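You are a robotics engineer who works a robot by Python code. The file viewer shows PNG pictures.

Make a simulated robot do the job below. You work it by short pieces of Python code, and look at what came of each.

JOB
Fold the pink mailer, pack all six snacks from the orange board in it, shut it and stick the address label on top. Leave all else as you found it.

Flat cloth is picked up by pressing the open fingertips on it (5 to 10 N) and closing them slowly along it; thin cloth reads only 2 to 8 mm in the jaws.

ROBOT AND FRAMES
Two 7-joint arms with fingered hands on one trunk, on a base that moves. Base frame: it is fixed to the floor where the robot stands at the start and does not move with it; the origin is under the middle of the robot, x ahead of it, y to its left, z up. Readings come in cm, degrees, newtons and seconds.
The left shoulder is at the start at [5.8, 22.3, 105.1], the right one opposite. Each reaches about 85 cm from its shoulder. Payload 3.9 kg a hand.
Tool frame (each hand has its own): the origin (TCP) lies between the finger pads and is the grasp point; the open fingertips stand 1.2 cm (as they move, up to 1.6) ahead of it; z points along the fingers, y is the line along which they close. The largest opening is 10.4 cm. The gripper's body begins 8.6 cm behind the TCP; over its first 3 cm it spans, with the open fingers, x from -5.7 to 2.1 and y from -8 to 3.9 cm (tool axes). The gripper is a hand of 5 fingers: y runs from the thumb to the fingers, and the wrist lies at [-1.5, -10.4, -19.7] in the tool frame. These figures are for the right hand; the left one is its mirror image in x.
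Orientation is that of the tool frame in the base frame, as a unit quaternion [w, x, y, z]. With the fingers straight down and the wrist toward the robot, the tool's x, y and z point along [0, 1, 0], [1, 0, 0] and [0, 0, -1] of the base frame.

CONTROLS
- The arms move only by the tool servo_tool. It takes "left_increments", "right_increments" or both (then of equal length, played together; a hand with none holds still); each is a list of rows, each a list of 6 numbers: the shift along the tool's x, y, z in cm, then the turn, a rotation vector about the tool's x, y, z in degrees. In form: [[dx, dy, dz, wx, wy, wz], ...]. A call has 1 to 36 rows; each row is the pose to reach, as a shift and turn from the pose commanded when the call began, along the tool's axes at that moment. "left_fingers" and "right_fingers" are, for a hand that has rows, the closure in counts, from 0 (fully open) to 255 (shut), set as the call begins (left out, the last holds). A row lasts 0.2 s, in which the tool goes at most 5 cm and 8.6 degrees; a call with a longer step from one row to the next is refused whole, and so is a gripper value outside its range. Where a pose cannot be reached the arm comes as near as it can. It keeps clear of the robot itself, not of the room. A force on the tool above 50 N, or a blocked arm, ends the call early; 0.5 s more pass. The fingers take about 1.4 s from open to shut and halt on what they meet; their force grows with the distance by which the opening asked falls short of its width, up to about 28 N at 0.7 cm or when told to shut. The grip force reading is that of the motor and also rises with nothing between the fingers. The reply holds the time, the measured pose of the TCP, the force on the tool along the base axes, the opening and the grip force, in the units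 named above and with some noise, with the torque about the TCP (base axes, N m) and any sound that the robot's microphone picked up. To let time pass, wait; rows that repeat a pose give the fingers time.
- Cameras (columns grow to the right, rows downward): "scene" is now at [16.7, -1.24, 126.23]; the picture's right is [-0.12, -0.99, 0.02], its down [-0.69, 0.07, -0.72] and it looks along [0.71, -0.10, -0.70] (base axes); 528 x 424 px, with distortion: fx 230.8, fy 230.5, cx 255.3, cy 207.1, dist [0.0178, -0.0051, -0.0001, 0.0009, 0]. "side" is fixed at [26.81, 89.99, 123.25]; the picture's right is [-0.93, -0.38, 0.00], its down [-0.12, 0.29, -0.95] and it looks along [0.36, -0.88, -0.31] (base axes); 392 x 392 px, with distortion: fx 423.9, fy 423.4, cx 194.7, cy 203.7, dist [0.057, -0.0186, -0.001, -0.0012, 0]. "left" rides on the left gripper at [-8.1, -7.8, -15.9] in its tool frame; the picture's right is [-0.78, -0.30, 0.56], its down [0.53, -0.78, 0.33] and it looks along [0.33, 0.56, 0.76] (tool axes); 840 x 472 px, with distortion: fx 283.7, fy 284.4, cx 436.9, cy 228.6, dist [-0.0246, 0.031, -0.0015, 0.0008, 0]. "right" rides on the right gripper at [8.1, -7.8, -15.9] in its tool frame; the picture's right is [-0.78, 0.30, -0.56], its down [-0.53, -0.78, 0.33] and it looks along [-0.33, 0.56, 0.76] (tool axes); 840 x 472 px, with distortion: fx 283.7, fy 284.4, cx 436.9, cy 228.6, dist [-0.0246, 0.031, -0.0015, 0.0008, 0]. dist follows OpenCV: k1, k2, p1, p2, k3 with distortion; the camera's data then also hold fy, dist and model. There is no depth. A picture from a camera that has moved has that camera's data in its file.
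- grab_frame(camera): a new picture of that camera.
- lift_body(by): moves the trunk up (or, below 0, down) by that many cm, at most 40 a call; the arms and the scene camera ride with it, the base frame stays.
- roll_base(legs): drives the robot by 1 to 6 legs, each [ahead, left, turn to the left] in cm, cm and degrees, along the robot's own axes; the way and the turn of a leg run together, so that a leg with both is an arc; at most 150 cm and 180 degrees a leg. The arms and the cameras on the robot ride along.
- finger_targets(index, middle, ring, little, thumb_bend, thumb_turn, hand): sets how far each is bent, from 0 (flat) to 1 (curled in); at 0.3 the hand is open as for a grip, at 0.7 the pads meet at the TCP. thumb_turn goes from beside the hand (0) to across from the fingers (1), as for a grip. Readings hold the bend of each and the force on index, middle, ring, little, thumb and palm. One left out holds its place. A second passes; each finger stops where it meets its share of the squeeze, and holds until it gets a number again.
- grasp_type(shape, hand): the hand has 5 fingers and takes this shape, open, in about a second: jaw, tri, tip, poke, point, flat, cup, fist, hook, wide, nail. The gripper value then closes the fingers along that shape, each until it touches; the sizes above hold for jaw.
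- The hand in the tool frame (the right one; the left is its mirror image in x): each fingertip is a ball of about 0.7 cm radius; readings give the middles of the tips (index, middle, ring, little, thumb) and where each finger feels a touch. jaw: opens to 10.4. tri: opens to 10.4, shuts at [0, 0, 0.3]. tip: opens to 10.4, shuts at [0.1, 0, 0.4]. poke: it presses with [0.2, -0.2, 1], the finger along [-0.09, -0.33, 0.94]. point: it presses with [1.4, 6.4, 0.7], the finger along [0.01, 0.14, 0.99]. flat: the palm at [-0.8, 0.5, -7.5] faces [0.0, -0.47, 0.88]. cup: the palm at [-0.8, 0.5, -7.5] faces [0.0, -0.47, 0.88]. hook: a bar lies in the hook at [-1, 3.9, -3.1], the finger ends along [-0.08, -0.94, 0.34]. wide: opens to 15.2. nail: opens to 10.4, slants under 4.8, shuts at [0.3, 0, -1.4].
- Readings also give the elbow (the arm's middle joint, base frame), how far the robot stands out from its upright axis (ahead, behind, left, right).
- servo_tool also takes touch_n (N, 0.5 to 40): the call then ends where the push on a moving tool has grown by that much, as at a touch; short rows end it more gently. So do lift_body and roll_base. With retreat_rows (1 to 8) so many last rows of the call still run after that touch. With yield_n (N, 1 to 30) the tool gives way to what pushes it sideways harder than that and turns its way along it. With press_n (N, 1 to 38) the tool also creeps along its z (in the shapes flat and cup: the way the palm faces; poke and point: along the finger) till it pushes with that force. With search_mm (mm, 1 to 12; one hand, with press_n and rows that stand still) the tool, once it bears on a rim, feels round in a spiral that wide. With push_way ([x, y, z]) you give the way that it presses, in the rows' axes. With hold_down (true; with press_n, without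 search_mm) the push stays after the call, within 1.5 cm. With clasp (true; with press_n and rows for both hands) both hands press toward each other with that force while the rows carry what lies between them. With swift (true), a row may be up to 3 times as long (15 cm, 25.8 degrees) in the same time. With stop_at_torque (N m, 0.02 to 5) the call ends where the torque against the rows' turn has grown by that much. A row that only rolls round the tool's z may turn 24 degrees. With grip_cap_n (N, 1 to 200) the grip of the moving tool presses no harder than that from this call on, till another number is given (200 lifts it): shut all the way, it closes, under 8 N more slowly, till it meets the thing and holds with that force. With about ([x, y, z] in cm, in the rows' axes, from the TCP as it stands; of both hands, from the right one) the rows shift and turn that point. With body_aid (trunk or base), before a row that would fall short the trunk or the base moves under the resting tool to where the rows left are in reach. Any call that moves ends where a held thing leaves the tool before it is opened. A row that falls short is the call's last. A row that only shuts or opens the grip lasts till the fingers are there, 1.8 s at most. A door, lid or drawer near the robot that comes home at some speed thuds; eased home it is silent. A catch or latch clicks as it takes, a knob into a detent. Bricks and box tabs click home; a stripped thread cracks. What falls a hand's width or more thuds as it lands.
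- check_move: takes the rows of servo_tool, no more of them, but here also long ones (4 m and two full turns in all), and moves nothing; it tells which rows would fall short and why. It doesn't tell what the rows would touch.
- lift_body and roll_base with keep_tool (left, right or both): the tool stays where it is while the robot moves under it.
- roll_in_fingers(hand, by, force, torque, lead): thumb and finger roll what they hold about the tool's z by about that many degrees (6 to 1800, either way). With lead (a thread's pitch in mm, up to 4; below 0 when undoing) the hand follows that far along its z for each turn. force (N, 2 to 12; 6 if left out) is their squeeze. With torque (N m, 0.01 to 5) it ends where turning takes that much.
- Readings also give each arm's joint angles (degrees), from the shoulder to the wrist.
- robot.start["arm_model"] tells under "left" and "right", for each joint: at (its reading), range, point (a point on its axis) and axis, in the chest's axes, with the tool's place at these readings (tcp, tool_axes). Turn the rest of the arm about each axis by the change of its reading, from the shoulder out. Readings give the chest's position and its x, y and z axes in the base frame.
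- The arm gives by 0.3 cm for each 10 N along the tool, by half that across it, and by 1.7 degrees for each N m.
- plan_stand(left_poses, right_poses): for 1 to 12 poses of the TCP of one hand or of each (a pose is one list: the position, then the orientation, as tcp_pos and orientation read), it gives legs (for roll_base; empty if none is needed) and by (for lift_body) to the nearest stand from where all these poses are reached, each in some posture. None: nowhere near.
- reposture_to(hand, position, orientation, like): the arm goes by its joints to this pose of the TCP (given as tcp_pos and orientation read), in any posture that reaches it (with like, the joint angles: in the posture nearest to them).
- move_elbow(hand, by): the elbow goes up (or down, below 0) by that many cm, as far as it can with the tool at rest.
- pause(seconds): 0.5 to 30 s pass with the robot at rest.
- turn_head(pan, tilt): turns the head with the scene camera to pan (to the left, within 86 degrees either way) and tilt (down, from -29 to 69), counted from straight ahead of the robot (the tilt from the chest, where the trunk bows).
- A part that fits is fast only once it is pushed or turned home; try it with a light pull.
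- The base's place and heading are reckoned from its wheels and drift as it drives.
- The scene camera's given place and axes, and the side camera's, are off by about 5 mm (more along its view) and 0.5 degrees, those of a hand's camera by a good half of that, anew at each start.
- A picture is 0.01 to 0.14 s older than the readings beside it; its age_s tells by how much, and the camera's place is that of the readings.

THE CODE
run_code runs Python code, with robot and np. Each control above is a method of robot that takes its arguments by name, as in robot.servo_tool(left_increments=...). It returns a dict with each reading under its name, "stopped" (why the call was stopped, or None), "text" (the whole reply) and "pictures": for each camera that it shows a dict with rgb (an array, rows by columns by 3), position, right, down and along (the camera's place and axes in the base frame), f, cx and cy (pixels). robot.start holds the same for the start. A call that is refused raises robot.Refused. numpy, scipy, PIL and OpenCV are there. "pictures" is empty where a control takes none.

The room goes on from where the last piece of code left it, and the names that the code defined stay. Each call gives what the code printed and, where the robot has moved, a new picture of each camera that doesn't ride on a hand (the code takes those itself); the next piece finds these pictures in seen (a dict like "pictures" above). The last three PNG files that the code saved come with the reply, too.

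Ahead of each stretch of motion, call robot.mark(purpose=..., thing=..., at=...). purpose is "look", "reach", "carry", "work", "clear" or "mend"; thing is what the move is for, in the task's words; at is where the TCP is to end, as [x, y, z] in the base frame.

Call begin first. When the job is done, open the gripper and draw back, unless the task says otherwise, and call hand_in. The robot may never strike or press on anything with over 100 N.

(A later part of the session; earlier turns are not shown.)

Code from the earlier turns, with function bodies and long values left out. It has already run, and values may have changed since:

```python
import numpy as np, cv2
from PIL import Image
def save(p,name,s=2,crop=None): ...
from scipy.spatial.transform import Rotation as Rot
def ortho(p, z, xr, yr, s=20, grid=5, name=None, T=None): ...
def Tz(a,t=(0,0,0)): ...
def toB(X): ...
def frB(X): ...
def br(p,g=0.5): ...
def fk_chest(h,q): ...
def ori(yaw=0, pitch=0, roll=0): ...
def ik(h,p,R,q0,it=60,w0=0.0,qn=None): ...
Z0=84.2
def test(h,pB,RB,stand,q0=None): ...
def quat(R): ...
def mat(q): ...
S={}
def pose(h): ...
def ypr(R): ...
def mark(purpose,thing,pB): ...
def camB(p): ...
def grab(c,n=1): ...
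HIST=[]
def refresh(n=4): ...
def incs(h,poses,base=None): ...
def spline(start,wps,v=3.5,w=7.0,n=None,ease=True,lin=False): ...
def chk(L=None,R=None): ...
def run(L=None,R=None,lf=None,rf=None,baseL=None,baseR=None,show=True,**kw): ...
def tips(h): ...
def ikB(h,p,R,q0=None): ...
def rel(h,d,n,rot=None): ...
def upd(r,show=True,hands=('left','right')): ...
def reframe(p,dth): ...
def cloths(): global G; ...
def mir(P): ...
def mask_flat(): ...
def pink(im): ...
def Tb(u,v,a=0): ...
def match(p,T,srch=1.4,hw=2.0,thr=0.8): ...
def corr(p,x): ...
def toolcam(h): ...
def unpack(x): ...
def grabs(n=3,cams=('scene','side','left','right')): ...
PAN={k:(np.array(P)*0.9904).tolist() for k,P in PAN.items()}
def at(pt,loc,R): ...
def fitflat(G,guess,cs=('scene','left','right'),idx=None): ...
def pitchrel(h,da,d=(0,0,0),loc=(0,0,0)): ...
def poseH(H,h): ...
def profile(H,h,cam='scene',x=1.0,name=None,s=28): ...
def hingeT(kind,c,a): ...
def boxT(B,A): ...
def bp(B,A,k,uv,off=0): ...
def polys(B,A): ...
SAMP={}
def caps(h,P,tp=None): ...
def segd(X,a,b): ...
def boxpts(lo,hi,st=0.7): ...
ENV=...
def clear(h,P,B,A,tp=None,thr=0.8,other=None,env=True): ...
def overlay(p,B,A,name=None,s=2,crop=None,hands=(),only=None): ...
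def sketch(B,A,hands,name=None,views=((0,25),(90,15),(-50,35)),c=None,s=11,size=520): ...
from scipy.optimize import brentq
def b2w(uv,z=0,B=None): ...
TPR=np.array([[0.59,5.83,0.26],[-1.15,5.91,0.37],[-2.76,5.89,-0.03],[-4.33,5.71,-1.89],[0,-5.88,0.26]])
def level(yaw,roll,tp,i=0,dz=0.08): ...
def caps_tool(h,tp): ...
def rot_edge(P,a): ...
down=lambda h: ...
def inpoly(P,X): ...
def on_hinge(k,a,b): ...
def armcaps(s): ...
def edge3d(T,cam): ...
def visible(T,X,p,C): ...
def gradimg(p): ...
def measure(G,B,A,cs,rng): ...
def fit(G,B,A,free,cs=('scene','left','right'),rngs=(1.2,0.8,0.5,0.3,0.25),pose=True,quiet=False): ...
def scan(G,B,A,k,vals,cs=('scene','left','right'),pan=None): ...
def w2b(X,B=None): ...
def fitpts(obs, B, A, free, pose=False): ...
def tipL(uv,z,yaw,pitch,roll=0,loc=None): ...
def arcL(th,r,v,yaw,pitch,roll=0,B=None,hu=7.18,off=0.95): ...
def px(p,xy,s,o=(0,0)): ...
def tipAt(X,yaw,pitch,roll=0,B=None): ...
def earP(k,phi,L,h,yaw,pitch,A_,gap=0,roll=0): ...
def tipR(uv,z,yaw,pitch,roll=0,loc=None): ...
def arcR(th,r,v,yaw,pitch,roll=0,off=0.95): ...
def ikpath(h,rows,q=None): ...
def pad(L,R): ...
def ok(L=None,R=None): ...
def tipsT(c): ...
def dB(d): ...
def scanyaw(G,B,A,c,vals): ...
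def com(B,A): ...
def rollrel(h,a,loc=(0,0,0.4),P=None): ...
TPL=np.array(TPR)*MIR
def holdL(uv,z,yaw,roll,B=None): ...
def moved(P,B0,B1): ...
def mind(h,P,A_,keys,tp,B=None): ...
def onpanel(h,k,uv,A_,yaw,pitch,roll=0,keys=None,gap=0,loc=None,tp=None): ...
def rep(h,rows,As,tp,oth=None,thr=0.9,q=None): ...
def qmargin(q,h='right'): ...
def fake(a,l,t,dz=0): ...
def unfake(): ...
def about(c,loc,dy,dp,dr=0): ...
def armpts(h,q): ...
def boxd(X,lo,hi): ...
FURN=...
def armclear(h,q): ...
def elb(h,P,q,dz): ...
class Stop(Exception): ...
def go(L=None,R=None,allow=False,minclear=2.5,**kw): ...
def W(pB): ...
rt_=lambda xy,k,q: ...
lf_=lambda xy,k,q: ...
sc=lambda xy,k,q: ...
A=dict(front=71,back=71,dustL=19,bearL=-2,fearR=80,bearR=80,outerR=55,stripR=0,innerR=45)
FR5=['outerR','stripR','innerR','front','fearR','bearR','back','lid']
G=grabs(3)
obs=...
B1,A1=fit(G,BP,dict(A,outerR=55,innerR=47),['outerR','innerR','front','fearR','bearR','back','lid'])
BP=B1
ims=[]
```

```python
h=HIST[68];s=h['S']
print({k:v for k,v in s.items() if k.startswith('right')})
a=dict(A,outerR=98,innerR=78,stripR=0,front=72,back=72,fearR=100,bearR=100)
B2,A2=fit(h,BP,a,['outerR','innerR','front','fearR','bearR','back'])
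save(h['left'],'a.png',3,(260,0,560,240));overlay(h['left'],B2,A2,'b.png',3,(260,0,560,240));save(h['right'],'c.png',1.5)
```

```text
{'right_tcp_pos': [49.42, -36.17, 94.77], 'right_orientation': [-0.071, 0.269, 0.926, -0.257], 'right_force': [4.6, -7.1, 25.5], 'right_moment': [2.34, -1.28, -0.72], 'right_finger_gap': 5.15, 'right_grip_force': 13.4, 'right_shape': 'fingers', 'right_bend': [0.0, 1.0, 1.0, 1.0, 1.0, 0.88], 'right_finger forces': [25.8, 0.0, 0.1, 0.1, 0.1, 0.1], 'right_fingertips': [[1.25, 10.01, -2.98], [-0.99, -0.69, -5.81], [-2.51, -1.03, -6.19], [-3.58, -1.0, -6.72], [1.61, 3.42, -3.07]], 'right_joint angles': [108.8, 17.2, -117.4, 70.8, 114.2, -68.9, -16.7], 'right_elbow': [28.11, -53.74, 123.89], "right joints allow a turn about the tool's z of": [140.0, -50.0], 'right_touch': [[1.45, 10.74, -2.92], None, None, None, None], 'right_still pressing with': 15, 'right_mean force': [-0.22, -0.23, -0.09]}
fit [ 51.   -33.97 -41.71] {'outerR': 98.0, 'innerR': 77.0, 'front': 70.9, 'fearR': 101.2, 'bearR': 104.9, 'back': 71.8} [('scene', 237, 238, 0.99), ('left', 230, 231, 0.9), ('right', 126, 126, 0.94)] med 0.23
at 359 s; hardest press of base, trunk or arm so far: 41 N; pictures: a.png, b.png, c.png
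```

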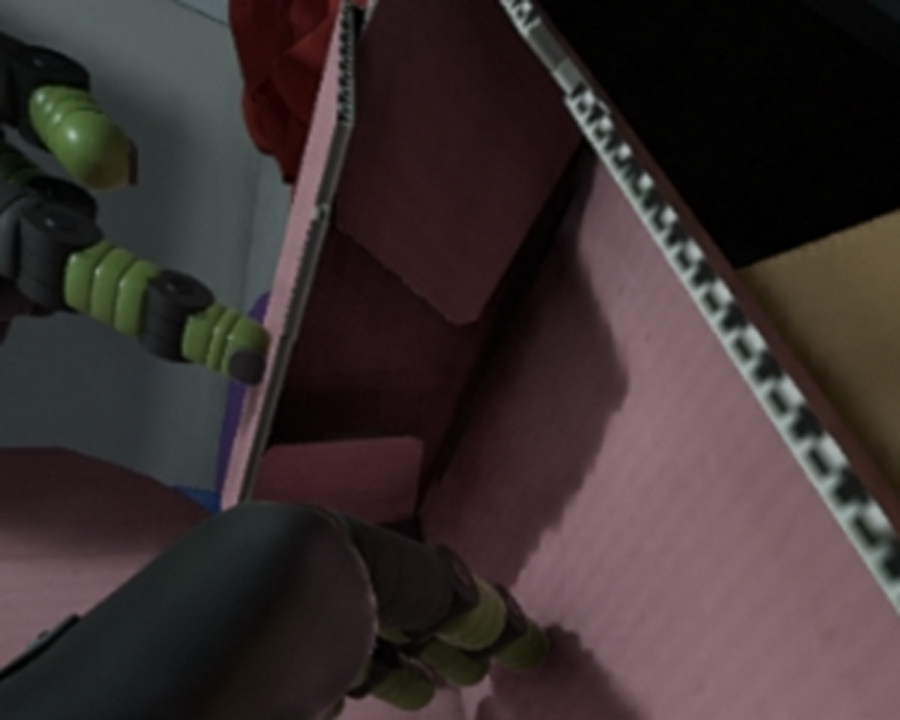

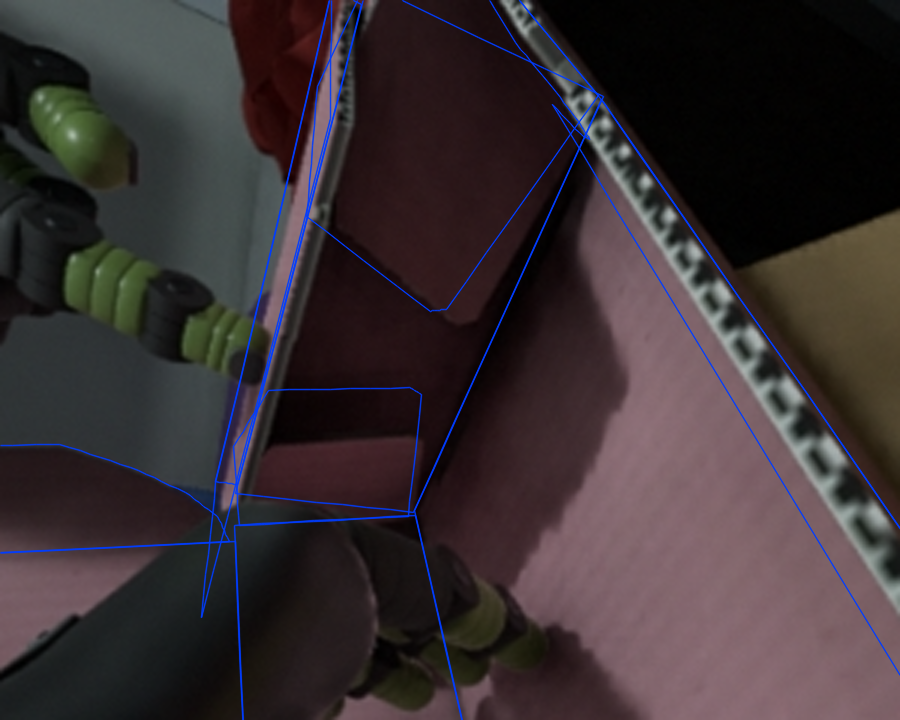

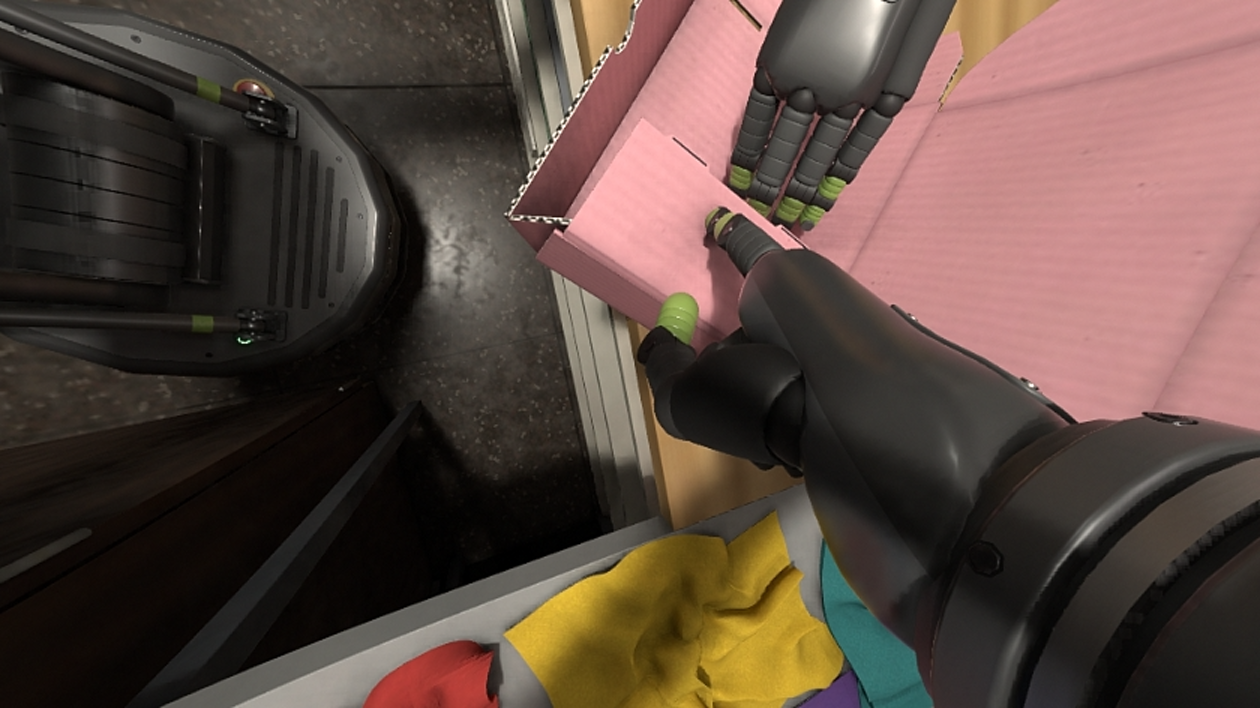

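```python
print(ENV.keys(),FURN)
for h in ('left','right'):
    print({k:v for k,v in S.items() if k.startswith(h)})
seen_=set()
for hh in HIST:
    s=hh['S']
    for h in('left','right'):
        key=(h,s[h+'_shape'],tuple(np.round(s[h+'_bend'],1)))
        if key not in seen_: seen_.add(key);print(h,s[h+'_shape'],s[h+'_bend'],s[h+'_fingertips'],s[h+'_finger_gap'])
```

```text
dict_keys(['table', 'grey', 'disp', 'board', 'yellow', 'teal', 'poster']) {'grey': ((6.5, -101, -3), (98, -59, 2)), 'bench': ((43.9, -59.4, -4), (98, 60, -0.15)), 'shelf': ((0, -120, 44), (98, -84, 48)), 'disp': ((50, -2.6, 0), (65.5, 9.8, 8.6)), 'poster': ((76.7, -5.5, 0), (92, 45, 27))}
{'left_tcp_pos': [61.79, -19.14, 85.19], 'left_orientation': [0.085, 0.943, -0.228, 0.225], 'left_force': [1.1, -0.4, 23.0], 'left_moment': [-0.19, 0.09, 0.09], 'left_finger_gap': 9.17, 'left_grip_force': 0.1, 'left_shape': 'jaw', 'left_bend': [0.34, 0.3, 0.3, 0.3, 0.38, 0.98], 'left_finger forces': [13.3, 0.1, 0.0, 0.0, 31.2, 0.0], 'left_fingertips': [[-0.59, 5.37, 0.44], [1.03, 5.97, 0.4], [2.8, 6.01, -0.01], [4.31, 5.76, -1.9], [0.13, -5.82, 0.15]], 'left_joint angles': [67.9, 16.1, -55.8, 43.2, 99.4, -69.8, -110.0], 'left_elbow': [32.32, 6.03, 104.28], "left joints allow a turn about the tool's z of": [30.0, -60.0], 'left_mean force': [-2.94, 0.37, 12.89], 'left_touch': [[-0.99, 5.9, 0.9], None, None, None, [-0.05, -6.44, 0.71]], 'left_still pressing with': 22, 'left hand out of reach, approached as far as the arm can': 'row 2 (row 2: the arm is stretched; short by 1.2 cm and 1.0 degrees)'}
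{'right_tcp_pos': [34.96, -29.51, 86.95], 'right_orientation': [-0.015, 0.503, 0.864, -0.032], 'right_force': [-0.2, -0.2, 0.1], 'right_moment': [-0.01, -0.03, -0.01], 'right_finger_gap': 4.79, 'right_grip_force': 0.1, 'right_shape': 'fingers', 'right_bend': [0.0, 1.0, 1.0, 1.0, 1.0, 0.88], 'right_finger forces': [0.0, 0.0, 0.0, 0.0, 0.0, 0.0], 'right_fingertips': [[1.14, 9.65, -2.48], [-0.99, -0.69, -5.81], [-2.51, -1.03, -6.19], [-3.58, -1.0, -6.72], [1.61, 3.42, -3.07]], 'right_joint angles': [97.1, 36.2, -114.1, 126.5, 46.6, -56.1, 71.7], 'right_elbow': [23.97, -63.52, 118.18], "right joints allow a turn about the tool's z of": [110.0, -30.0], 'right_touch': [[1.45, 10.74, -2.92], None, None, None, None], 'right_still pressing with': 15, 'right_mean force': [-0.22, -0.23, -0.09]}
left jaw [0.3, 0.3, 0.3, 0.3, 0.3, 0.97] [[-0.64, 5.78, 0.32], [1.1, 5.92, 0.38], [2.76, 5.97, 0.03], [4.33, 5.72, -1.88], [-0.05, -5.86, 0.2]] 10.35
right jaw [0.3, 0.3, 0.3, 0.3, 0.3, 0.97] [[0.59, 5.83, 0.26], [-1.15, 5.91, 0.37], [-2.76, 5.89, -0.03], [-4.33, 5.71, -1.89], [0.0, -5.88, 0.26]] 10.36
right wide [0.14, 0.16, 0.13, 0.01, 0.0, 1.0] [[0.61, 8.35, -1.39], [-1.15, 8.3, -1.31], [-2.8, 8.37, -1.69], [-4.5, 7.6, -3.58], [-0.03, -8.4, -1.52]] 15.17
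left jaw [0.3, 0.29, 0.3, 0.3, 0.38, 0.97] [[-0.64, 5.78, 0.32], [1.13, 6.07, 0.39], [2.76, 5.97, 0.03], [4.33, 5.72, -1.88], [-0.07, -5.86, 0.09]] 9.49
right jaw [0.3, 0.29, 0.26, 0.23, 0.34, 0.99] [[0.59, 5.72, 0.31], [-1.09, 6.1, 0.47], [-2.75, 6.51, -0.16], [-4.4, 6.27, -2.39], [-0.05, -6.06, 0.13]] 9.88
right jaw [0.51, 0.51, 0.49, 0.5, 0.5, 1.0] [[0.61, 3.23, 0.3], [-1.1, 3.21, 0.28], [-2.65, 3.53, 0.01], [-4.32, 3.6, -1.29], [0.03, -3.42, 0.28]] 5.25
right jaw [0.3, 0.3, 0.3, 0.3, 0.38, 0.96] [[0.66, 5.84, 0.31], [-1.08, 5.92, 0.4], [-2.78, 5.99, 0.09], [-4.3, 5.75, -1.85], [0.17, -5.63, 0.16]] 9.35
left flat [0.0, 0.04, 0.02, 0.05, 0.33, 0.11] [[-1.26, 9.56, -2.22], [1.08, 10.12, -1.32], [3.23, 9.49, -1.98], [5.3, 7.17, -3.17], [-4.82, 5.15, -4.56]] 0.02
left fingers [0.0, 0.37, 0.43, 0.51, 0.82, 0.25] [[-1.22, 9.81, -2.72], [1.17, 4.66, 0.99], [3.2, 4.11, 0.39], [5.65, 2.9, -1.1], [-8.46, 1.39, -4.76]] 9.79
left fingers [0.01, 1.0, 1.0, 1.0, 0.98, 0.87] [[-1.19, 9.55, -2.29], [0.97, -0.64, -5.79], [2.47, -0.99, -6.39], [3.71, -0.9, -6.69], [-1.72, 3.07, -2.69]] 4.96
right jaw [0.37, 0.3, 0.3, 0.3, 0.38, 0.97] [[0.62, 4.9, 0.49], [-1.12, 5.99, 0.4], [-2.78, 5.99, 0.09], [-4.3, 5.75, -1.85], [0.18, -5.61, 0.12]] 8.87
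right jaw [0.37, 0.3, 0.3, 0.3, 0.33, 0.97] [[0.58, 4.94, 0.52], [-1.12, 5.99, 0.4], [-2.78, 5.99, 0.09], [-4.3, 5.75, -1.85], [0.05, -5.89, 0.16]] 9.61
right jaw [0.38, 0.3, 0.3, 0.3, 0.05, 0.99] [[0.63, 4.62, 0.59], [-1.12, 5.99, 0.4], [-2.78, 5.99, 0.09], [-4.3, 5.75, -1.85], [-0.19, -6.09, -0.01]] 9.71
right jaw [0.28, 0.3, 0.3, 0.3, 0.18, 0.98] [[0.7, 6.14, 0.25], [-1.12, 5.99, 0.4], [-2.78, 5.99, 0.09], [-4.3, 5.75, -1.85], [-0.06, -6.23, -0.14]] 10.03
left tip [0.3, 0.93, 0.95, 0.96, 0.34, 0.97] [[-0.03, 5.85, 0.17], [0.87, -0.38, -4.64], [2.44, -0.73, -5.58], [3.61, -0.83, -6.33], [-0.09, -5.97, 0.24]] 9.88
right fingers [0.06, 0.73, 0.72, 0.71, 1.0, 0.62] [[1.12, 8.78, -1.62], [-0.96, 0.48, -0.73], [-2.74, 0.39, -0.49], [-4.0, 0.63, -1.35], [1.7, 3.33, -2.97]] 4.25
left tip [0.34, 0.93, 0.95, 0.96, 0.35, 0.98] [[-0.05, 5.29, 0.4], [0.87, -0.38, -4.64], [2.54, -0.75, -5.5], [3.61, -0.83, -6.33], [-0.02, -5.46, 0.29]] 9.37
right fingers [0.0, 1.0, 1.0, 0.94, 1.0, 0.88] [[1.17, 9.86, -2.77], [-0.99, -0.69, -5.81], [-2.44, -0.95, -6.32], [-3.25, -1.8, -5.59], [1.61, 3.42, -3.07]] 4.93
left tip [0.35, 0.95, 0.97, 0.98, 0.35, 0.99] [[-0.01, 5.03, 0.48], [0.96, -0.32, -5.03], [2.52, -0.69, -5.79], [3.57, -0.73, -6.4], [0.1, -5.1, 0.41]] 9.08
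right fingers [0.1, 1.0, 1.0, 1.0, 1.0, 0.88] [[1.28, 8.64, -1.45], [-0.99, -0.69, -5.81], [-2.51, -1.03, -6.19], [-3.58, -1.0, -6.72], [1.61, 3.42, -3.07]] 3.92
right fingers [0.0, 1.0, 1.0, 1.0, 1.0, 0.88] [[0.24, 9.83, -2.83], [-0.99, -0.69, -5.81], [-2.51, -1.03, -6.19], [-3.58, -1.0, -6.72], [1.61, 3.42, -3.07]] 5.03
left tip [0.43, 0.93, 0.96, 0.97, 0.39, 1.0] [[0.04, 4.08, 0.43], [0.82, -0.39, -4.66], [2.47, -0.71, -5.69], [3.55, -0.83, -6.3], [-0.06, -4.76, 0.22]] 7.15
left tip [0.48, 0.93, 0.95, 0.96, 0.5, 1.0] [[0.08, 3.55, 0.41], [0.82, -0.39, -4.66], [2.43, -0.72, -5.65], [3.62, -0.84, -6.09], [0.03, -3.53, 0.34]] 5.61
left jaw [0.35, 0.3, 0.3, 0.3, 0.38, 0.97] [[-0.56, 5.13, 0.39], [1.03, 5.97, 0.4], [2.8, 6.01, -0.01], [4.31, 5.76, -1.9], [-0.1, -5.79, 0.11]] 9.1
at 359 s; hardest press of base, trunk or arm so far: 41 N; pictures: none, as the robot has not moved
```

```python
CL=caps('left',pose('left'))
for n,a,b,r in CL: print(n,w2b(a),w2b(b),r)
```

```text
index1 [-1.88  2.83  7.11] [0.24 0.18 4.01] 0.9
index2 [0.24 0.18 4.01] [ 2.36 -0.54  0.64] 0.75
middle1 [-0.2   2.34  8.47] [ 1.66 -0.8   5.36] 0.9
middle2 [ 1.66 -0.8   5.36] [ 3.79 -1.07  1.46] 0.75
ring1 [1.61 2.72 9.29] [ 3.21 -0.51  6.44] 0.9
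ring2 [ 3.21 -0.51  6.44] [ 5.17 -1.01  2.64] 0.75
little1 [ 3.05  3.61 10.35] [4.18 0.68 8.03] 0.9
little2 [4.18 0.68 8.03] [ 5.62 -0.62  5.  ] 0.75
thumb1 [-1.43  8.22  8.33] [ 0.44 10.36  4.71] 1.4
thumb2 [ 0.44 10.36  4.71] [ 2.66 10.67  0.58] 0.85
palm [-1.82  3.4   8.24] [-3.03  9.37 11.28] 1.8
palm [0.21 3.5  9.31] [-1.7   9.43 11.98] 1.8
palm [ 2.34  3.6  10.42] [-0.37  9.5  12.67] 1.8
flange [-2.86 11.83 13.97] [-5.44 16.15 18.5 ] 3.5
wrist [-5.44 16.15 18.5 ] [-5.44 16.15 18.5 ] 4.6
cam [-12.91  13.6   11.42] [-12.91  13.6   11.42] 2.7
arm [-5.79 12.98 14.06] [-12.91  13.6   11.42] 0.9
at 359 s; hardest press of base, trunk or arm so far: 41 N; pictures: none, as the robot has not moved
```

```python
A85=dict(A,front=86,fearR=86)
for yaw in (0,15,30):
  for roll in (0,-8):
    for u in (2.0,2.6,3.2):
        P=tipR((u,-4.5),0.9,yaw,-4,roll,loc=TPR[0]);q,ep,er,pts=ikB('right',*P)
        print(yaw,roll,u,'thumb',w2b(P[0]+P[1]@TPR[4]),np.round(q),round(ep,1),armclear('right',q),clear('right',P,BP,A85,tp=TPR,other=CL,thr=0.7))
```

```text
0 0 2.0 thumb [-9.68 -5.09  1.72] [  89.    7. -104.   80.   55.  -82.  104.] 0.0 (17.7, 'bench') {'front:thumb1': -1.01, 'front:thumb2': -0.19, 'base:middle2': -0.04, 'base:index2': 0.07, 'table:middle2': 0.26, 'table:index2': 0.3, 'base:ring2': 0.36}
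0 0 2.6 thumb [-9.08 -5.09  1.72] [  89.    7. -104.   79.   56.  -81.  103.] 0.0 (17.5, 'bench') {'front:thumb1': -1.42, 'front:thumb2': -0.75, 'base:middle2': -0.06, 'base:index2': 0.06, 'table:middle2': 0.21, 'base:ring2': 0.35, 'table:index2': 0.42}
0 0 3.2 thumb [-8.48 -5.09  1.72] [  89.    7. -104.   78.   56.  -80.  102.] 0.0 (17.4, 'bench') {'front:thumb1': -1.04, 'front:thumb2': -0.87, 'base:middle2': -0.05, 'base:index2': 0.05, 'table:middle2': 0.24, 'table:index2': 0.31, 'base:ring2': 0.35}
0 -8 2.0 thumb [-9.68 -4.97  1.79] [  90.    1. -106.   73.   60.  -86.   98.] 0.0 (17.2, 'bench') {'front:thumb1': -1.0, 'front:thumb2': -0.2, 'base:index2': 0.07, 'base:middle2': 0.2, 'table:index2': 0.3, 'table:middle2': 0.49, 'H:middle1:index1': 0.98}
0 -8 2.6 thumb [-9.08 -4.97  1.79] [  90.    1. -106.   72.   60.  -85.   98.] 0.0 (17.1, 'bench') {'front:thumb1': -1.5, 'front:thumb2': -0.74, 'base:index2': 0.06, 'base:middle2': 0.18, 'table:index2': 0.42, 'table:middle2': 0.45, 'H:middle1:index1': 0.88}
0 -8 3.2 thumb [-8.48 -4.97  1.79] [  90.    1. -106.   70.   60.  -85.   97.] 0.0 (17.1, 'bench') {'front:thumb1': -1.03, 'front:thumb2': -0.79, 'base:index2': 0.05, 'base:middle2': 0.19, 'table:index2': 0.31, 'table:middle2': 0.47, 'H:middle1:index1': 0.88}
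15 0 2.0 thumb [-9.13 -8.09  1.72] [  90.   14. -106.   87.   54.  -72.   93.] 0.0 (18.2, 'bench') {'front:thumb1': -1.41, 'front:thumb2': -0.67, 'base:middle2': -0.02, 'base:index2': 0.07, 'table:middle2': 0.19, 'table:index2': 0.3, 'base:ring2': 0.36}
15 0 2.6 thumb [-8.53 -8.09  1.72] [  90.   14. -106.   86.   55.  -72.   92.] 0.0 (18.1, 'bench') {'front:thumb1': -1.11, 'front:thumb2': -0.95, 'base:middle2': -0.04, 'base:index2': 0.06, 'table:middle2': 0.29, 'base:ring2': 0.34, 'table:index2': 0.42}
15 0 3.2 thumb [-7.93 -8.09  1.72] [  91.   14. -106.   85.   55.  -71.   91.] 0.0 (17.9, 'bench') {'front:thumb2': -0.86, 'front:thumb1': -0.55, 'base:middle2': -0.04, 'base:index2': 0.05, 'table:middle2': 0.21, 'table:index2': 0.31, 'base:ring2': 0.34}
15 -8 2.0 thumb [-9.16 -7.98  1.79] [  92.    8. -108.   82.   57.  -78.   89.] 0.0 (17.9, 'bench') {'front:thumb1': -1.21, 'front:thumb2': -0.49, 'base:index2': 0.07, 'base:middle2': 0.21, 'table:index2': 0.3, 'table:middle2': 0.43, 'H:middle1:index1': 1.28}
15 -8 2.6 thumb [-8.56 -7.98  1.79] [  92.    8. -108.   81.   57.  -77.   89.] 0.0 (17.7, 'bench') {'front:thumb1': -1.24, 'front:thumb2': -0.8, 'base:index2': 0.06, 'base:middle2': 0.19, 'table:index2': 0.42, 'table:middle2': 0.51, 'H:middle1:index1': 1.21}
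15 -8 3.2 thumb [-7.96 -7.98  1.79] [  92.    8. -108.   80.   58.  -76.   88.] 0.0 (17.6, 'bench') {'front:thumb2': -0.82, 'front:thumb1': -0.73, 'base:index2': 0.05, 'base:middle2': 0.2, 'table:index2': 0.31, 'table:middle2': 0.45, 'H:middle1:index1': 1.21}
30 0 2.0 thumb [ -7.82 -10.85   1.72] [  92.   19. -109.   90.   55.  -61.   79.] 0.0 (18.5, 'bench') {'front:thumb2': -0.86, 'fearR:thumb1': -0.59, 'front:thumb1': -0.56, 'fearR:thumb2': -0.52, 'base:middle2': -0.03, 'base:index2': 0.07, 'table:middle2': 0.23}
30 0 2.6 thumb [ -7.22 -10.85   1.72] [  92.   19. -109.   89.   56.  -60.   78.] 0.0 (18.3, 'bench') {'fearR:thumb2': -0.68, 'front:thumb2': -0.67, 'fearR:thumb1': -0.55, 'base:middle2': -0.06, 'front:thumb1': 0.03, 'base:index2': 0.06, 'table:middle2': 0.25}
30 0 3.2 thumb [ -6.62 -10.85   1.72] [  92.   19. -109.   88.   57.  -60.   77.] 0.0 (18.2, 'bench') {'fearR:thumb2': -0.58, 'fearR:thumb1': -0.49, 'front:thumb2': -0.15, 'base:middle2': -0.06, 'base:index2': 0.05, 'table:middle2': 0.21, 'table:index2': 0.31}
30 -8 2.0 thumb [ -7.88 -10.75   1.79] [  94.   14. -110.   88.   56.  -68.   78.] 0.0 (18.4, 'bench') {'front:thumb1': -0.91, 'front:thumb2': -0.87, 'fearR:thumb2': -0.3, 'fearR:thumb1': 0.03, 'base:index2': 0.07, 'base:middle2': 0.2, 'table:index2': 0.3}
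30 -8 2.6 thumb [ -7.28 -10.75   1.79] [  94.   14. -110.   87.   56.  -67.   77.] 0.0 (18.2, 'bench') {'front:thumb2': -0.75, 'fearR:thumb2': -0.6, 'front:thumb1': -0.34, 'base:index2': 0.06, 'fearR:thumb1': 0.08, 'base:middle2': 0.18, 'table:index2': 0.42}
30 -8 3.2 thumb [ -6.68 -10.75   1.79] [  94.   14. -110.   86.   56.  -66.   76.] 0.0 (18.0, 'bench') {'fearR:thumb2': -0.53, 'front:thumb2': -0.2, 'base:index2': 0.05, 'fearR:thumb1': 0.12, 'base:middle2': 0.18, 'front:thumb1': 0.26, 'table:index2': 0.31}
at 359 s; hardest press of base, trunk or arm so far: 41 N; pictures: none, as the robot has not moved
```

```python
for u in (0.3,0.7,1.1):
    P=tipR((u,-4.8),0.9,10,-4,-6,loc=TPR[0]);print(u,[(f,mind('right',P,dict(A,front=f),['front'],TPR)) for f in (80,84,88,92)])
RH=tipR((0.8,-4.8),1.25,10,-4,-6,loc=TPR[0])
wps=[tipR((-12.5,-11.5),7.5,48,-2,0,loc=TPR[0]),tipR((-8.5,-7.5),10.5,25,-4,-3,loc=TPR[0]),tipR((-3.2,-5.2),7.5,12,-4,-6,loc=TPR[0]),tipR((-1.6,-4.8),3.0,10,-4,-6,loc=TPR[0]),RH]
rowsR=spline(pose('right'),wps,v=2.8,w=6.5);print(len(rowsR))
rep('right',rowsR,[A]*len(rowsR),TPR,CL)
print([armclear('right',x[0]) for x in ikpath('right',rowsR)],ok(R=rowsR))
```

```text
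0.3 [(80, (np.float64(-0.27452770821826034), 'front:thumb1')), (84, (np.float64(0.07362853035783778), 'front:thumb1')), (88, (np.float64(0.44283731504511914), 'front:thumb1')), (92, (np.float64(0.8300109400707872), 'front:thumb1'))]
0.7 [(80, (np.float64(-0.6201905384679934), 'front:thumb1')), (84, (np.float64(-0.2755797744188081), 'front:thumb1')), (88, (np.float64(0.09220606813928012), 'front:thumb1')), (92, (np.float64(0.4787322786149796), 'front:thumb1'))]
1.1 [(80, (np.float64(-0.9573385309076734), 'front:thumb1')), (84, (np.float64(-0.6222324759868179), 'front:thumb1')), (88, (np.float64(-0.25739891049118324), 'front:thumb1')), (92, (np.float64(0.1279639100947011), 'front:thumb1'))]
12
[-13.18 -11.94   3.49] [  98.   36. -112.  127.   48.  -58.   73.] 0.0 {}
[-12.77 -11.71   6.3 ] [  99.   35. -109.  129.   50.  -64.   78.] 0.0 {}
[-12.22 -11.23   8.13] [ 101.   33. -106.  128.   53.  -70.   84.] 0.0 {}
[-11.42 -10.14   9.3 ] [ 102.   28. -104.  125.   56.  -76.   89.] 0.0 {}
[-10.29  -8.77  10.14] [ 102.   23. -102.  120.   60.  -80.   93.] 0.0 {}
[-8.79 -7.63 10.5 ] [ 103.   19. -102.  114.   62.  -84.   96.] 0.0 {}
[-6.6  -6.57  9.95] [ 102.   15. -102.  107.   63.  -85.   97.] 0.0 {}
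[-4.44 -5.58  8.67] [ 100.   11. -103.   99.   63.  -86.   98.] 0.0 {}
[-2.81 -5.04  6.66] [  98.    9. -105.   93.   63.  -86.   99.] 0.0 {}
[-2.06 -4.88  4.01] [  95.    8. -106.   90.   60.  -84.  100.] 0.0 {}
[-0.41 -4.74  1.9 ] [  93.    7. -108.   86.   59.  -82.   98.] 0.0 {'front:thumb1': 0.15, 'front:thumb2': 0.41}
[ 0.8  -4.8   1.25] [  92.    8. -108.   84.   58.  -80.   96.] 0.0 {'front:thumb1': -0.93, 'front:thumb2': -0.91, 'base:index2': 0.42, 'base:middle2': 0.49, 'table:index2': 0.7, 'table:middle2': 0.76, 'H:middle1:index1': 1.93}
[(12.3, 'shelf'), (12.1, 'shelf'), (12.8, 'shelf'), (14.3, 'shelf'), (16.3, 'shelf'), (18.1, 'shelf'), (20.0, 'shelf'), (21.9, 'shelf'), (23.6, 'shelf'), (21.8, 'bench'), (19.4, 'bench'), (18.5, 'bench')] True
at 361 s; hardest press of base, trunk or arm so far: 41 N; pictures: scene, side
```

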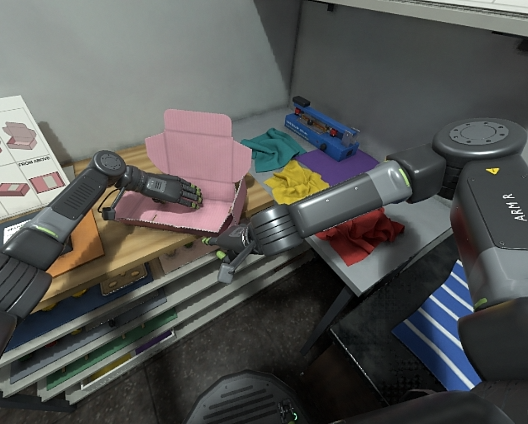

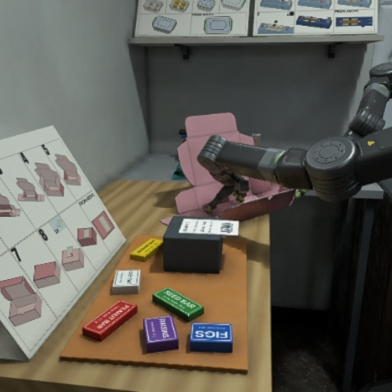

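```python
RH=tipR((0.6,-4.8),1.15,10,-4,-6,loc=TPR[0])
mark('reach','pink mailer (hold the base)',RH[0])
rowsR=spline(pose('right'),wps[:-1]+[tipR((-0.9,-4.8),2.0,10,-4,-6,loc=TPR[0])],v=2.8,w=6.5)
go(R=rowsR,rf=0)
print(w2b(tips('right')))
go(R=spline(pose('right'),[RH],v=0.6,ease=False),touch_n=6,allow=True)
print(w2b(tips('right')))
if not S['stopped']:
    mark('work','pink mailer (hold the base)',RH[0])
    run(R=[pose('right')]*2,press_n=16,push_way=down('right'),hold_down=True)
G=grabs(2);print(w2b(tips('right')),S['left_finger forces'])
B1,A1=fit(G,BP,dict(A,front=84,fearR=84),['outerR','innerR','front','fearR','bearR','back','lid'])
overlay(G['scene'],B1,A1,'a.png',4,(100,90,330,290));overlay(G['left'],B1,A1,'b.png',1.5);save(G['right'],'c.png',1.5)
```

```text
t 364.8 stopped: None
   left_still pressing with : 22
   left_touch : [[-1.03, 5.88, 0.88], None, None, None, [-0.05, -6.42, 0.68]]
   hardest press of base, trunk or arm so far : 41 N
   stops so far : 1
  left B [ 56.22 -31.98   0.99] ypr [-128.72    3.62   27.56] F [-2.17 -1.47 22.6 ] gap 9.16 ff [12.3, 0.0, 0.0, 0.0, 32.0, 0.0] q [  68.   17.  -56.   45.   99.  -70. -109.]
  right B [ 42.07 -34.5    2.87] ypr [-31.48  -4.1   -5.95] F [-0.44 -0.62  0.3 ] gap 9.95 ff [0.0, 0.0, 0.1, 0.1, 0.0, 0.0] q [  96.    7. -109.   88.   61.  -81.  100.]
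  elbow right [ 19.58 -53.53  33.32] (19.8, 'bench')
[[ -0.76  -4.78   2.21]
 [ -0.36  -6.48   2.17]
 [ -0.03  -8.02   2.72]
 [  0.06  -9.49   4.81]
 [-12.27  -7.4    3.04]]
t 366.6 stopped: None
   left_still pressing with : 22
   left_touch : [[-1.04, 5.95, 0.86], None, None, None, [-0.02, -6.38, 0.8]]
   right_touch : [None, None, None, None, [0.19, -3.57, -4.13]]
   hardest press of base, trunk or arm so far : 41 N
   stops so far : 1
  left B [ 56.22 -31.98   0.99] ypr [-128.72    3.74   27.62] F [-1.55 -0.99 22.1 ] gap 9.16 ff [12.0, 0.0, 0.0, 0.0, 32.3, 0.0] q [  68.   17.  -56.   45.   99.  -70. -109.]
  right B [ 43.05 -35.08   1.87] ypr [-31.5   -3.88  -5.83] F [-1.67  0.78  1.9 ] gap 9.98 ff [0.1, 0.0, 0.0, 0.0, 1.6, 0.0] q [  95.    7. -110.   86.   60.  -79.   98.]
  elbow right [ 19.47 -53.7   32.03] (18.5, 'bench')
[[  0.36  -4.56   1.23]
 [  0.76  -6.26   1.19]
 [  1.09  -7.8    1.73]
 [  1.16  -9.28   3.82]
 [-11.2   -7.17   2.19]]
t 367.8 stopped: None
   left_mean force : [-0.2, -2.56, 21.54]
   left_still pressing with : 22
   left_touch : [[-1.02, 5.9, 0.93], None, None, None, [-0.02, -6.36, 0.69]]
   right_mean force : [-1.47, 0.12, 6.57]
   right_still pressing with : 16
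   right_touch : [None, [-0.6, 6.12, 1.05], None, None, [0.26, -3.41, -4.75]]
   hardest press of base, trunk or arm so far : 41 N
   stops so far : 1
  left B [ 56.27 -32.     0.91] ypr [-128.72    3.71   27.72] F [ 0.24 -1.69 20.7 ] gap 9.16 ff [11.6, 0.0, 0.0, 0.1, 31.9, 0.0] q [  68.   17.  -56.   44.   99.  -70. -109.]
  right B [ 43.19 -35.03   1.37] ypr [-31.71  -2.97  -5.77] F [-1.93  0.53 10.  ] gap 9.52 ff [0.1, 8.2, 0.0, 0.1, 1.7, 0.0] q [  94.    7. -110.   85.   59.  -79.   99.]
[[  0.45  -4.44   0.83]
 [  0.66  -6.14   0.86]
 [  1.16  -7.68   1.32]
 [  1.2   -9.17   3.41]
 [-11.13  -7.02   1.59]] [11.6, 0.0, 0.0, 0.1, 31.9, 0.0]
fit [ 51.03 -33.94 -41.28] {'outerR': 48.0, 'innerR': 50.9, 'front': 82.4, 'fearR': 76.5, 'bearR': 72.4, 'back': 70.6, 'lid': 1.8} [('scene', 164, 164, 0.99), ('left', 171, 172, 0.93), ('right', 105, 105, 0.89)] med 0.23
at 372 s; hardest press of base, trunk or arm so far: 41 N; pictures: scene, side, a.png, b.png, c.png
```

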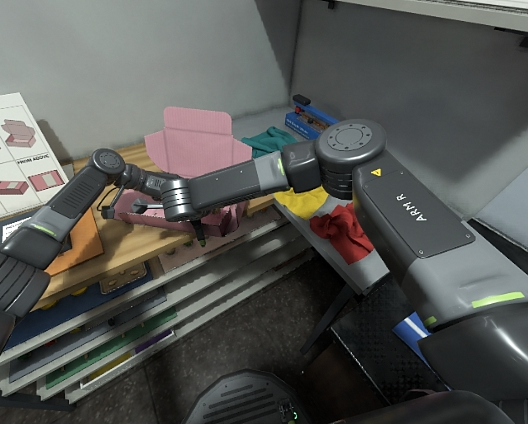

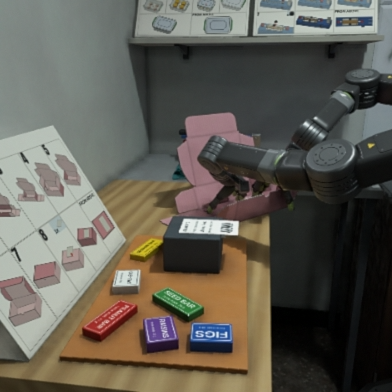

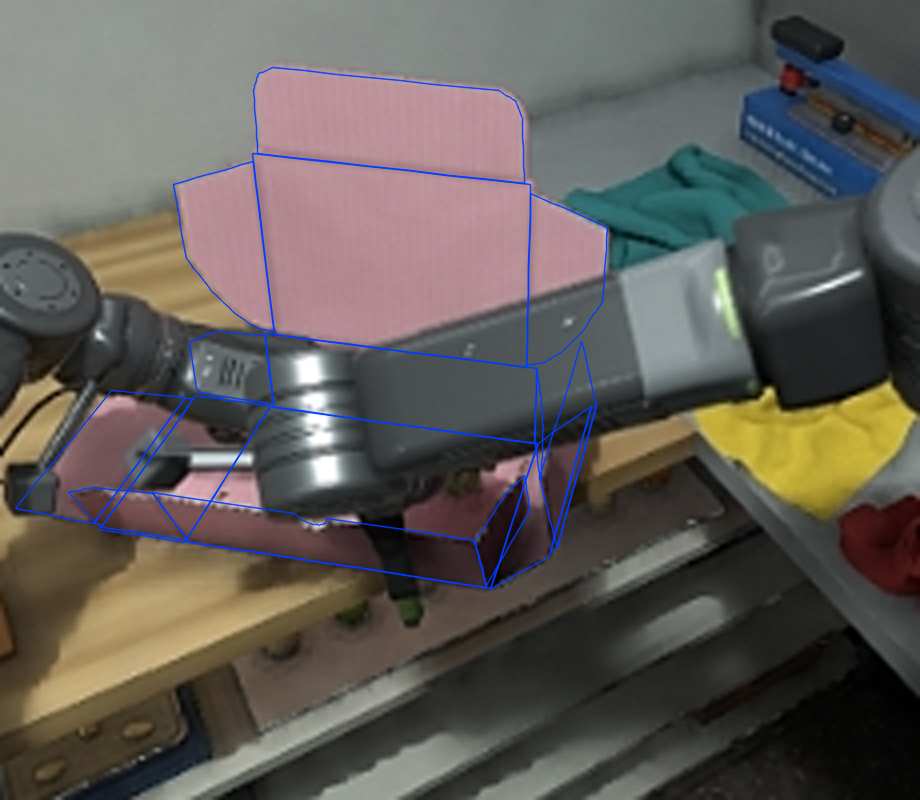

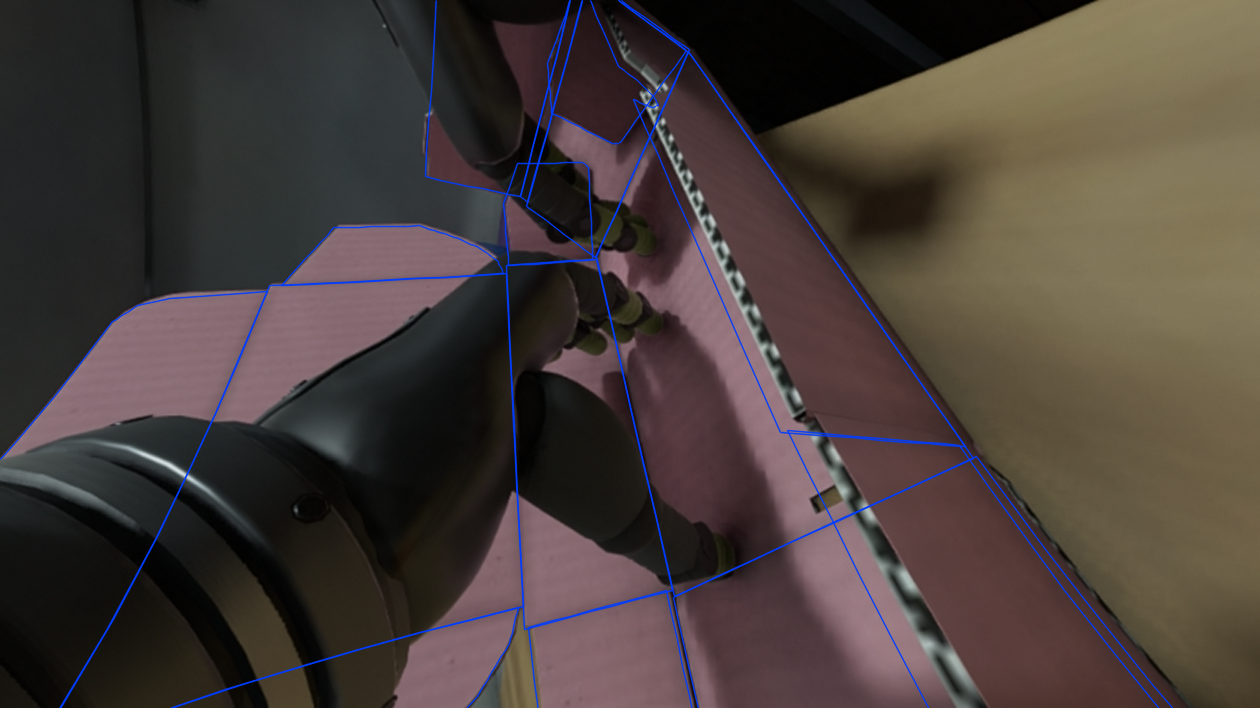

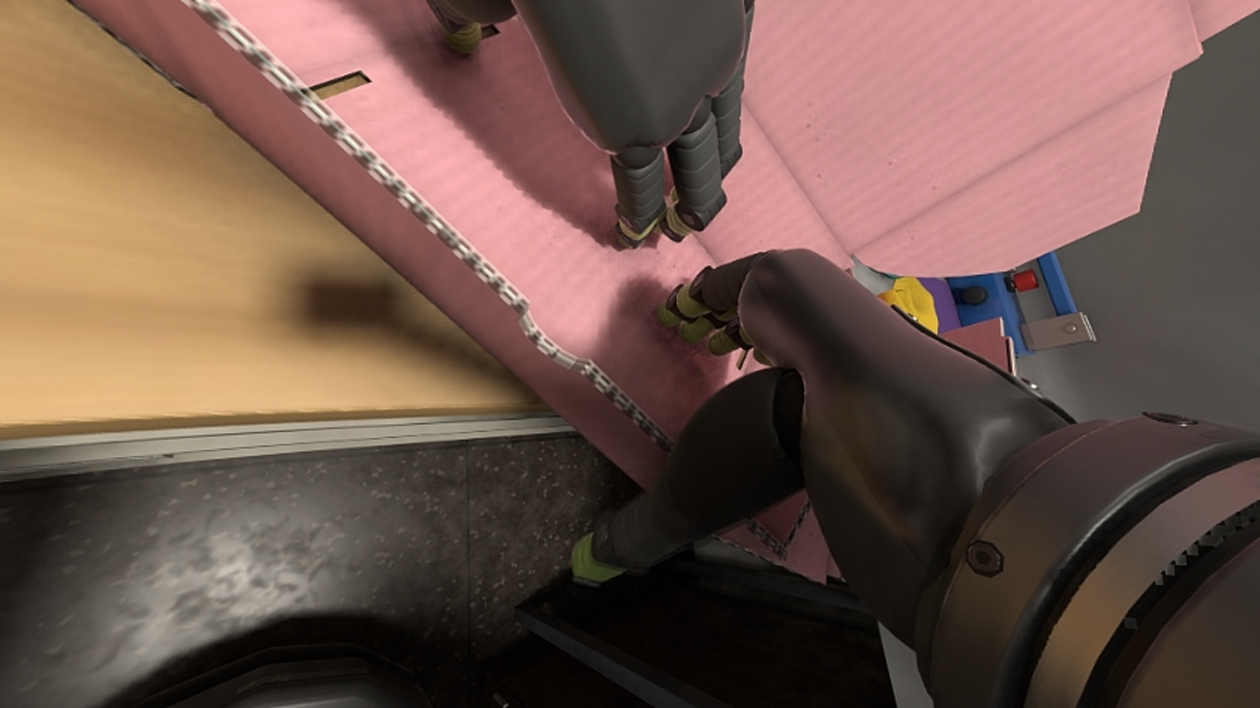

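```python
BP=B1;A.update(front=81,back=71,lid=0.5,outerR=52,innerR=50.5,fearR=80,bearR=77)
print(S['right_finger forces'])
CR=caps('right',pose('right'))
TPS=np.array([[-1.2,8.7,-1.6],[0.97,-0.64,-5.79],[2.47,-0.99,-6.39],[3.71,-0.9,-6.69],[0.03,-8.4,-1.52]])
def contact(h,P,A_,k,tp,names):
    T=boxT(BP,A_);X=SAMP[k]@T[k][:3,:3].T+T[k][:3,3];best=(9,None)
    for n,a,b,r in caps(h,P,tp):
        if n not in names: continue
        d=segd(X,a,b)-r-0.12;j=d.argmin()
        if d[j]<best[0]: best=(round(float(d[j]),2),w2b(X[j]),n)
    return best
A90=dict(A,front=90,back=90,fearR=88,bearR=88)
def strad(v,z,yaw,roll,zt,u=8.4,tp=None):
    tp=TPS if tp is None else tp
    pit=brentq(lambda a:(ori(yaw+BP[2],a,roll)@(tp[4]-tp[0]))[2]-(zt-z),-60,60)
    return at(b2w((u,v),z),tp[0],ori(yaw+BP[2],pit,roll))
for roll in(-30,-45,-55):
  for yaw in (5,12):
    for v in (11.3,12,12.7):
        u=brentq(lambda u:contact('left',strad(v,5.7,yaw,roll,5.7,u),A90,'bearL',TPS,['index2','index1'])[0]+1e-3*(u-8),8.0,10)
        P=strad(v,5.7,yaw,roll,5.7,u);q,ep,er,pts=ikB('left',*P)
        print(roll,yaw,v,'u',round(u,2),'ear',contact('left',P,A90,'bearL',TPS,['index2'])[1],'dust',contact('left',P,A90,'dustL',TPS,['index2','index1','palm'])[0],'thumb',w2b(P[0]+P[1]@TPS[4]),min(contact('left',P,A90,k,TPS,['thumb2','thumb1'])[0] for k in('front','fearL')),np.round(q),round(ep,1))
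```

```text
[0.1, 8.2, 0.0, 0.1, 1.7, 0.0]
-30 5 11.3 u 9.24 ear [ 7.33 11.72  6.32] dust -0.78 thumb [-7.91 11.23  5.7 ] -0.65 [ 69.  29. -61.  55.  92. -56.   3.] 0.0
-30 5 12 u 9.22 ear [ 7.35 12.44  6.26] dust -0.71 thumb [-7.93 11.93  5.7 ] -0.6 [ 69.  29. -61.  54.  92. -56.   2.] 0.0
-30 5 12.7 u 9.2 ear [ 7.38 13.17  6.21] dust -0.2 thumb [-7.95 12.63  5.7 ] -0.55 [ 70.  29. -60.  52.  93. -57.  -0.] 0.0
-30 12 11.3 u 9.33 ear [ 7.33 11.72  6.32] dust -0.7 thumb [-7.68  9.14  5.7 ] -0.84 [ 68.  31. -63.  63.  84. -51.  18.] 0.0
-30 12 12 u 9.29 ear [ 7.35 12.44  6.26] dust -0.88 thumb [-7.71  9.84  5.7 ] -0.82 [ 68.  31. -63.  62.  85. -52.  17.] 0.0
-30 12 12.7 u 9.26 ear [ 7.38 13.17  6.21] dust -0.47 thumb [-7.75 10.54  5.7 ] -0.79 [ 68.  31. -62.  61.  86. -52.  15.] 0.0
-45 5 11.3 u 9.47 ear [ 7.35 12.44  6.26] dust -0.44 thumb [-7.67 11.55  5.7 ] -0.88 [ 68.  24. -54.  39. 106. -63. -10.] 0.0
-45 5 12 u 9.42 ear [ 7.38 13.17  6.21] dust 0.12 thumb [-7.72 12.25  5.7 ] -0.84 [ 69.  23. -53.  37. 106. -64. -11.] 0.0
-45 5 12.7 u 9.38 ear [ 7.39 13.53  6.18] dust 0.68 thumb [-7.77 12.95  5.7 ] -0.79 [ 69.  23. -53.  34. 107. -65. -13.] 0.0
-45 12 11.3 u 9.6 ear [ 7.34 12.08  6.29] dust -0.76 thumb [-7.45  9.46  5.7 ] -0.82 [ 65.  28. -56.  52. 102. -53.   4.] 0.0
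-45 12 12 u 9.56 ear [ 7.36 12.8   6.24] dust -0.2 thumb [-7.48 10.16  5.7 ] -0.94 [ 65.  28. -56.  51. 103. -54.   3.] 0.0
-45 12 12.7 u 9.52 ear [ 7.39 13.53  6.18] dust 0.36 thumb [-7.52 10.86  5.7 ] -0.83 [ 65.  28. -56.  49. 103. -55.   1.] 0.0
-55 5 11.3 u 9.71 ear [ 7.36 12.8   6.24] dust 0.21 thumb [-7.42 11.95  5.7 ] -0.9 [ 73.  13. -41.  10. 106. -74. -24.] 0.0
-55 5 12 u 9.67 ear [ 7.39 13.53  6.18] dust 0.76 thumb [-7.46 12.65  5.7 ] -0.85 [ 74.  13. -41.   8. 106. -75. -26.] 0.2
-55 5 12.7 u 9.62 ear [ 7.41 14.26  6.13] dust 1.3 thumb [-7.52 13.35  5.7 ] -0.92 [ 72.  15. -41.  15. 105. -74. -22.] 0.7
-55 12 11.3 u 9.91 ear [ 7.36 12.8   6.24] dust -0.13 thumb [-7.18  9.86  5.7 ] -0.74 [ 64.  24. -50.  40. 111. -60.  -6.] 0.0
-55 12 12 u 9.85 ear [ 7.38 13.17  6.21] dust 0.42 thumb [-7.24 10.56  5.7 ] -0.89 [ 65.  23. -50.  38. 111. -61.  -7.] 0.0
-55 12 12.7 u 9.81 ear [ 7.4  13.89  6.16] dust 0.99 thumb [-7.28 11.26  5.7 ] -0.84 [ 65.  23. -49.  36. 112. -62.  -9.] 0.0
at 372 s; hardest press of base, trunk or arm so far: 41 N; pictures: none, as the robot has not moved
```

```python
VIA=strad(17.0,10.0,9,-48,11.5,u=8.6)
q,ep,er,pts=ikB('left',*VIA);print(np.round(q),ep,clear('left',VIA,BP,A,tp=TPS,other=CR,thr=1.5),clear('left',VIA,BP,A,tp=TPL,other=CR,thr=1.5))
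P0=pose('left');ti=np.array(S['left_fingertips'][0])
def pitchP(P,da,loc,d=(0,0,0)):
    R2=P[1]@Rot.from_euler('x',-da,degrees=True).as_matrix();return at(P[0]+P[1]@loc+np.array(d,float),loc,R2)
for da in(-6,6): P=pitchP(P0,da,ti);print(da,w2b(P[0]+P[1]@TPL[4]))
```

```text
[ 84.  14. -49.   2. 104. -81. -24.] 1.076955255272144 {} {}
-6 [ 2.15 10.74  1.39]
6 [ 3.24 10.68 -0.69]
at 372 s; hardest press of base, trunk or arm so far: 41 N; pictures: none, as the robot has not moved
```

```python
def hookpath(tp,yaw=10,roll=-45,v=12.35,zt=6.0,ths=(71,77,83,90),dz=(1.9,1.9,1.8,1.6)):
    out=[]
    for th,d in zip(ths,dz):
        a=dict(A,back=th);z=zt-(6.3-6.3*np.sin(np.radians(th)));u0=7.18+6.3*np.cos(np.radians(th))
        u=brentq(lambda u:contact2('left',strad(v,z,yaw,roll,zt+d,u,tp),a,'bearL',tp,['index2']),u0+0.7,u0+3.2)
        out.append((strad(v,z,yaw,roll,zt+d,u,tp),a))
    return out
def contact2(h,P,A_,k,tp,names):
    T=boxT(BP,A_);V=np.array(PAN[k]);E=np.concatenate([np.linspace(V[i],V[(i+1)%len(V)],60) for i in range(len(V))]);X=np.c_[E,np.zeros(len(E))]@T[k][:3,:3].T+T[k][:3,3]
    return min(segd(X,a,b).min()-r-0.1 for n,a,b,r in caps(h,P,tp) if n in names)
HP=hookpath(TPS)
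for P,a in HP:
    q,ep,er,pts=ikB('left',*P);print(w2b(P[0]+P[1]@TPS[0]),w2b(P[0]+P[1]@TPS[4]),np.round(q),round(ep,1),round(np.linalg.norm(pts[5]-pts[1]),1),contact('left',P,a,'bearL',TPS,['index2'])[1],clear('left',P,BP,a,tp=TPS,other=CR,thr=0.9))
for r_,y_,u_,v_,z_ in((-30,5,7,16,10.5),(-35,10,7,15.5,10),(-35,10,6,15,10),(-40,12,6,15,9.5)):
    VIA=strad(v_,z_,y_,r_,z_+1.5,u=u_);q,ep,er,pts=ikB('left',*VIA);print(np.round(q),round(ep,1),round(np.linalg.norm(pts[5]-pts[1]),1),clear('left',VIA,BP,A,tp=TPS,other=CR,thr=1.5),clear('left',VIA,BP,A,tp=TPL,other=CR,thr=1.5))
```

```text
[10.62 12.35  5.66] [-6.35 13.4   7.9 ] [ 81.   9. -51.   2. 103. -76. -23.] 1.1 63.1 [ 9.35 12.8   5.84] {'bearL:index2': -0.07, 'dustL:index2': 0.31, 'dustL:index1': 0.55}
[10.03 12.35  5.84] [-6.97 13.21  7.9 ] [ 79.  11. -49.   8. 101. -75. -20.] 0.2 63.1 [ 8.74 12.8   6.04] {'bearL:index2': -0.08, 'dustL:index2': 0.31, 'dustL:index1': 0.37}
[ 9.43 12.35  5.95] [-7.6  12.99  7.8 ] [ 75.  18. -55.  23. 105. -72. -13.] 0.0 62.6 [ 8.11 12.8   6.17] {'bearL:index2': -0.08, 'dustL:index1': 0.22, 'dustL:index2': 0.29, 'fearL:thumb2': 0.82}
[ 8.72 12.35  6.  ] [-8.34 12.73  7.6 ] [ 72.  22. -55.  33. 105. -69.  -8.] 0.0 61.5 [ 7.36 12.8   6.24] {'bearL:index2': -0.09, 'dustL:index1': 0.1, 'dustL:index2': 0.25, 'fearL:thumb2': 0.49}
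[ 77.  30. -60.  46.  96. -70.  -4.] 0.0 59.6 {} {}
[ 74.  31. -59.  50.  98. -67.   3.] 0.0 58.7 {} {}
[ 73.  34. -59.  55.  98. -66.   6.] 0.0 57.6 {} {}
[ 71.  34. -57.  53. 101. -66.   5.] 0.0 58.1 {} {}
at 372 s; hardest press of base, trunk or arm so far: 41 N; pictures: none, as the robot has not moved
```

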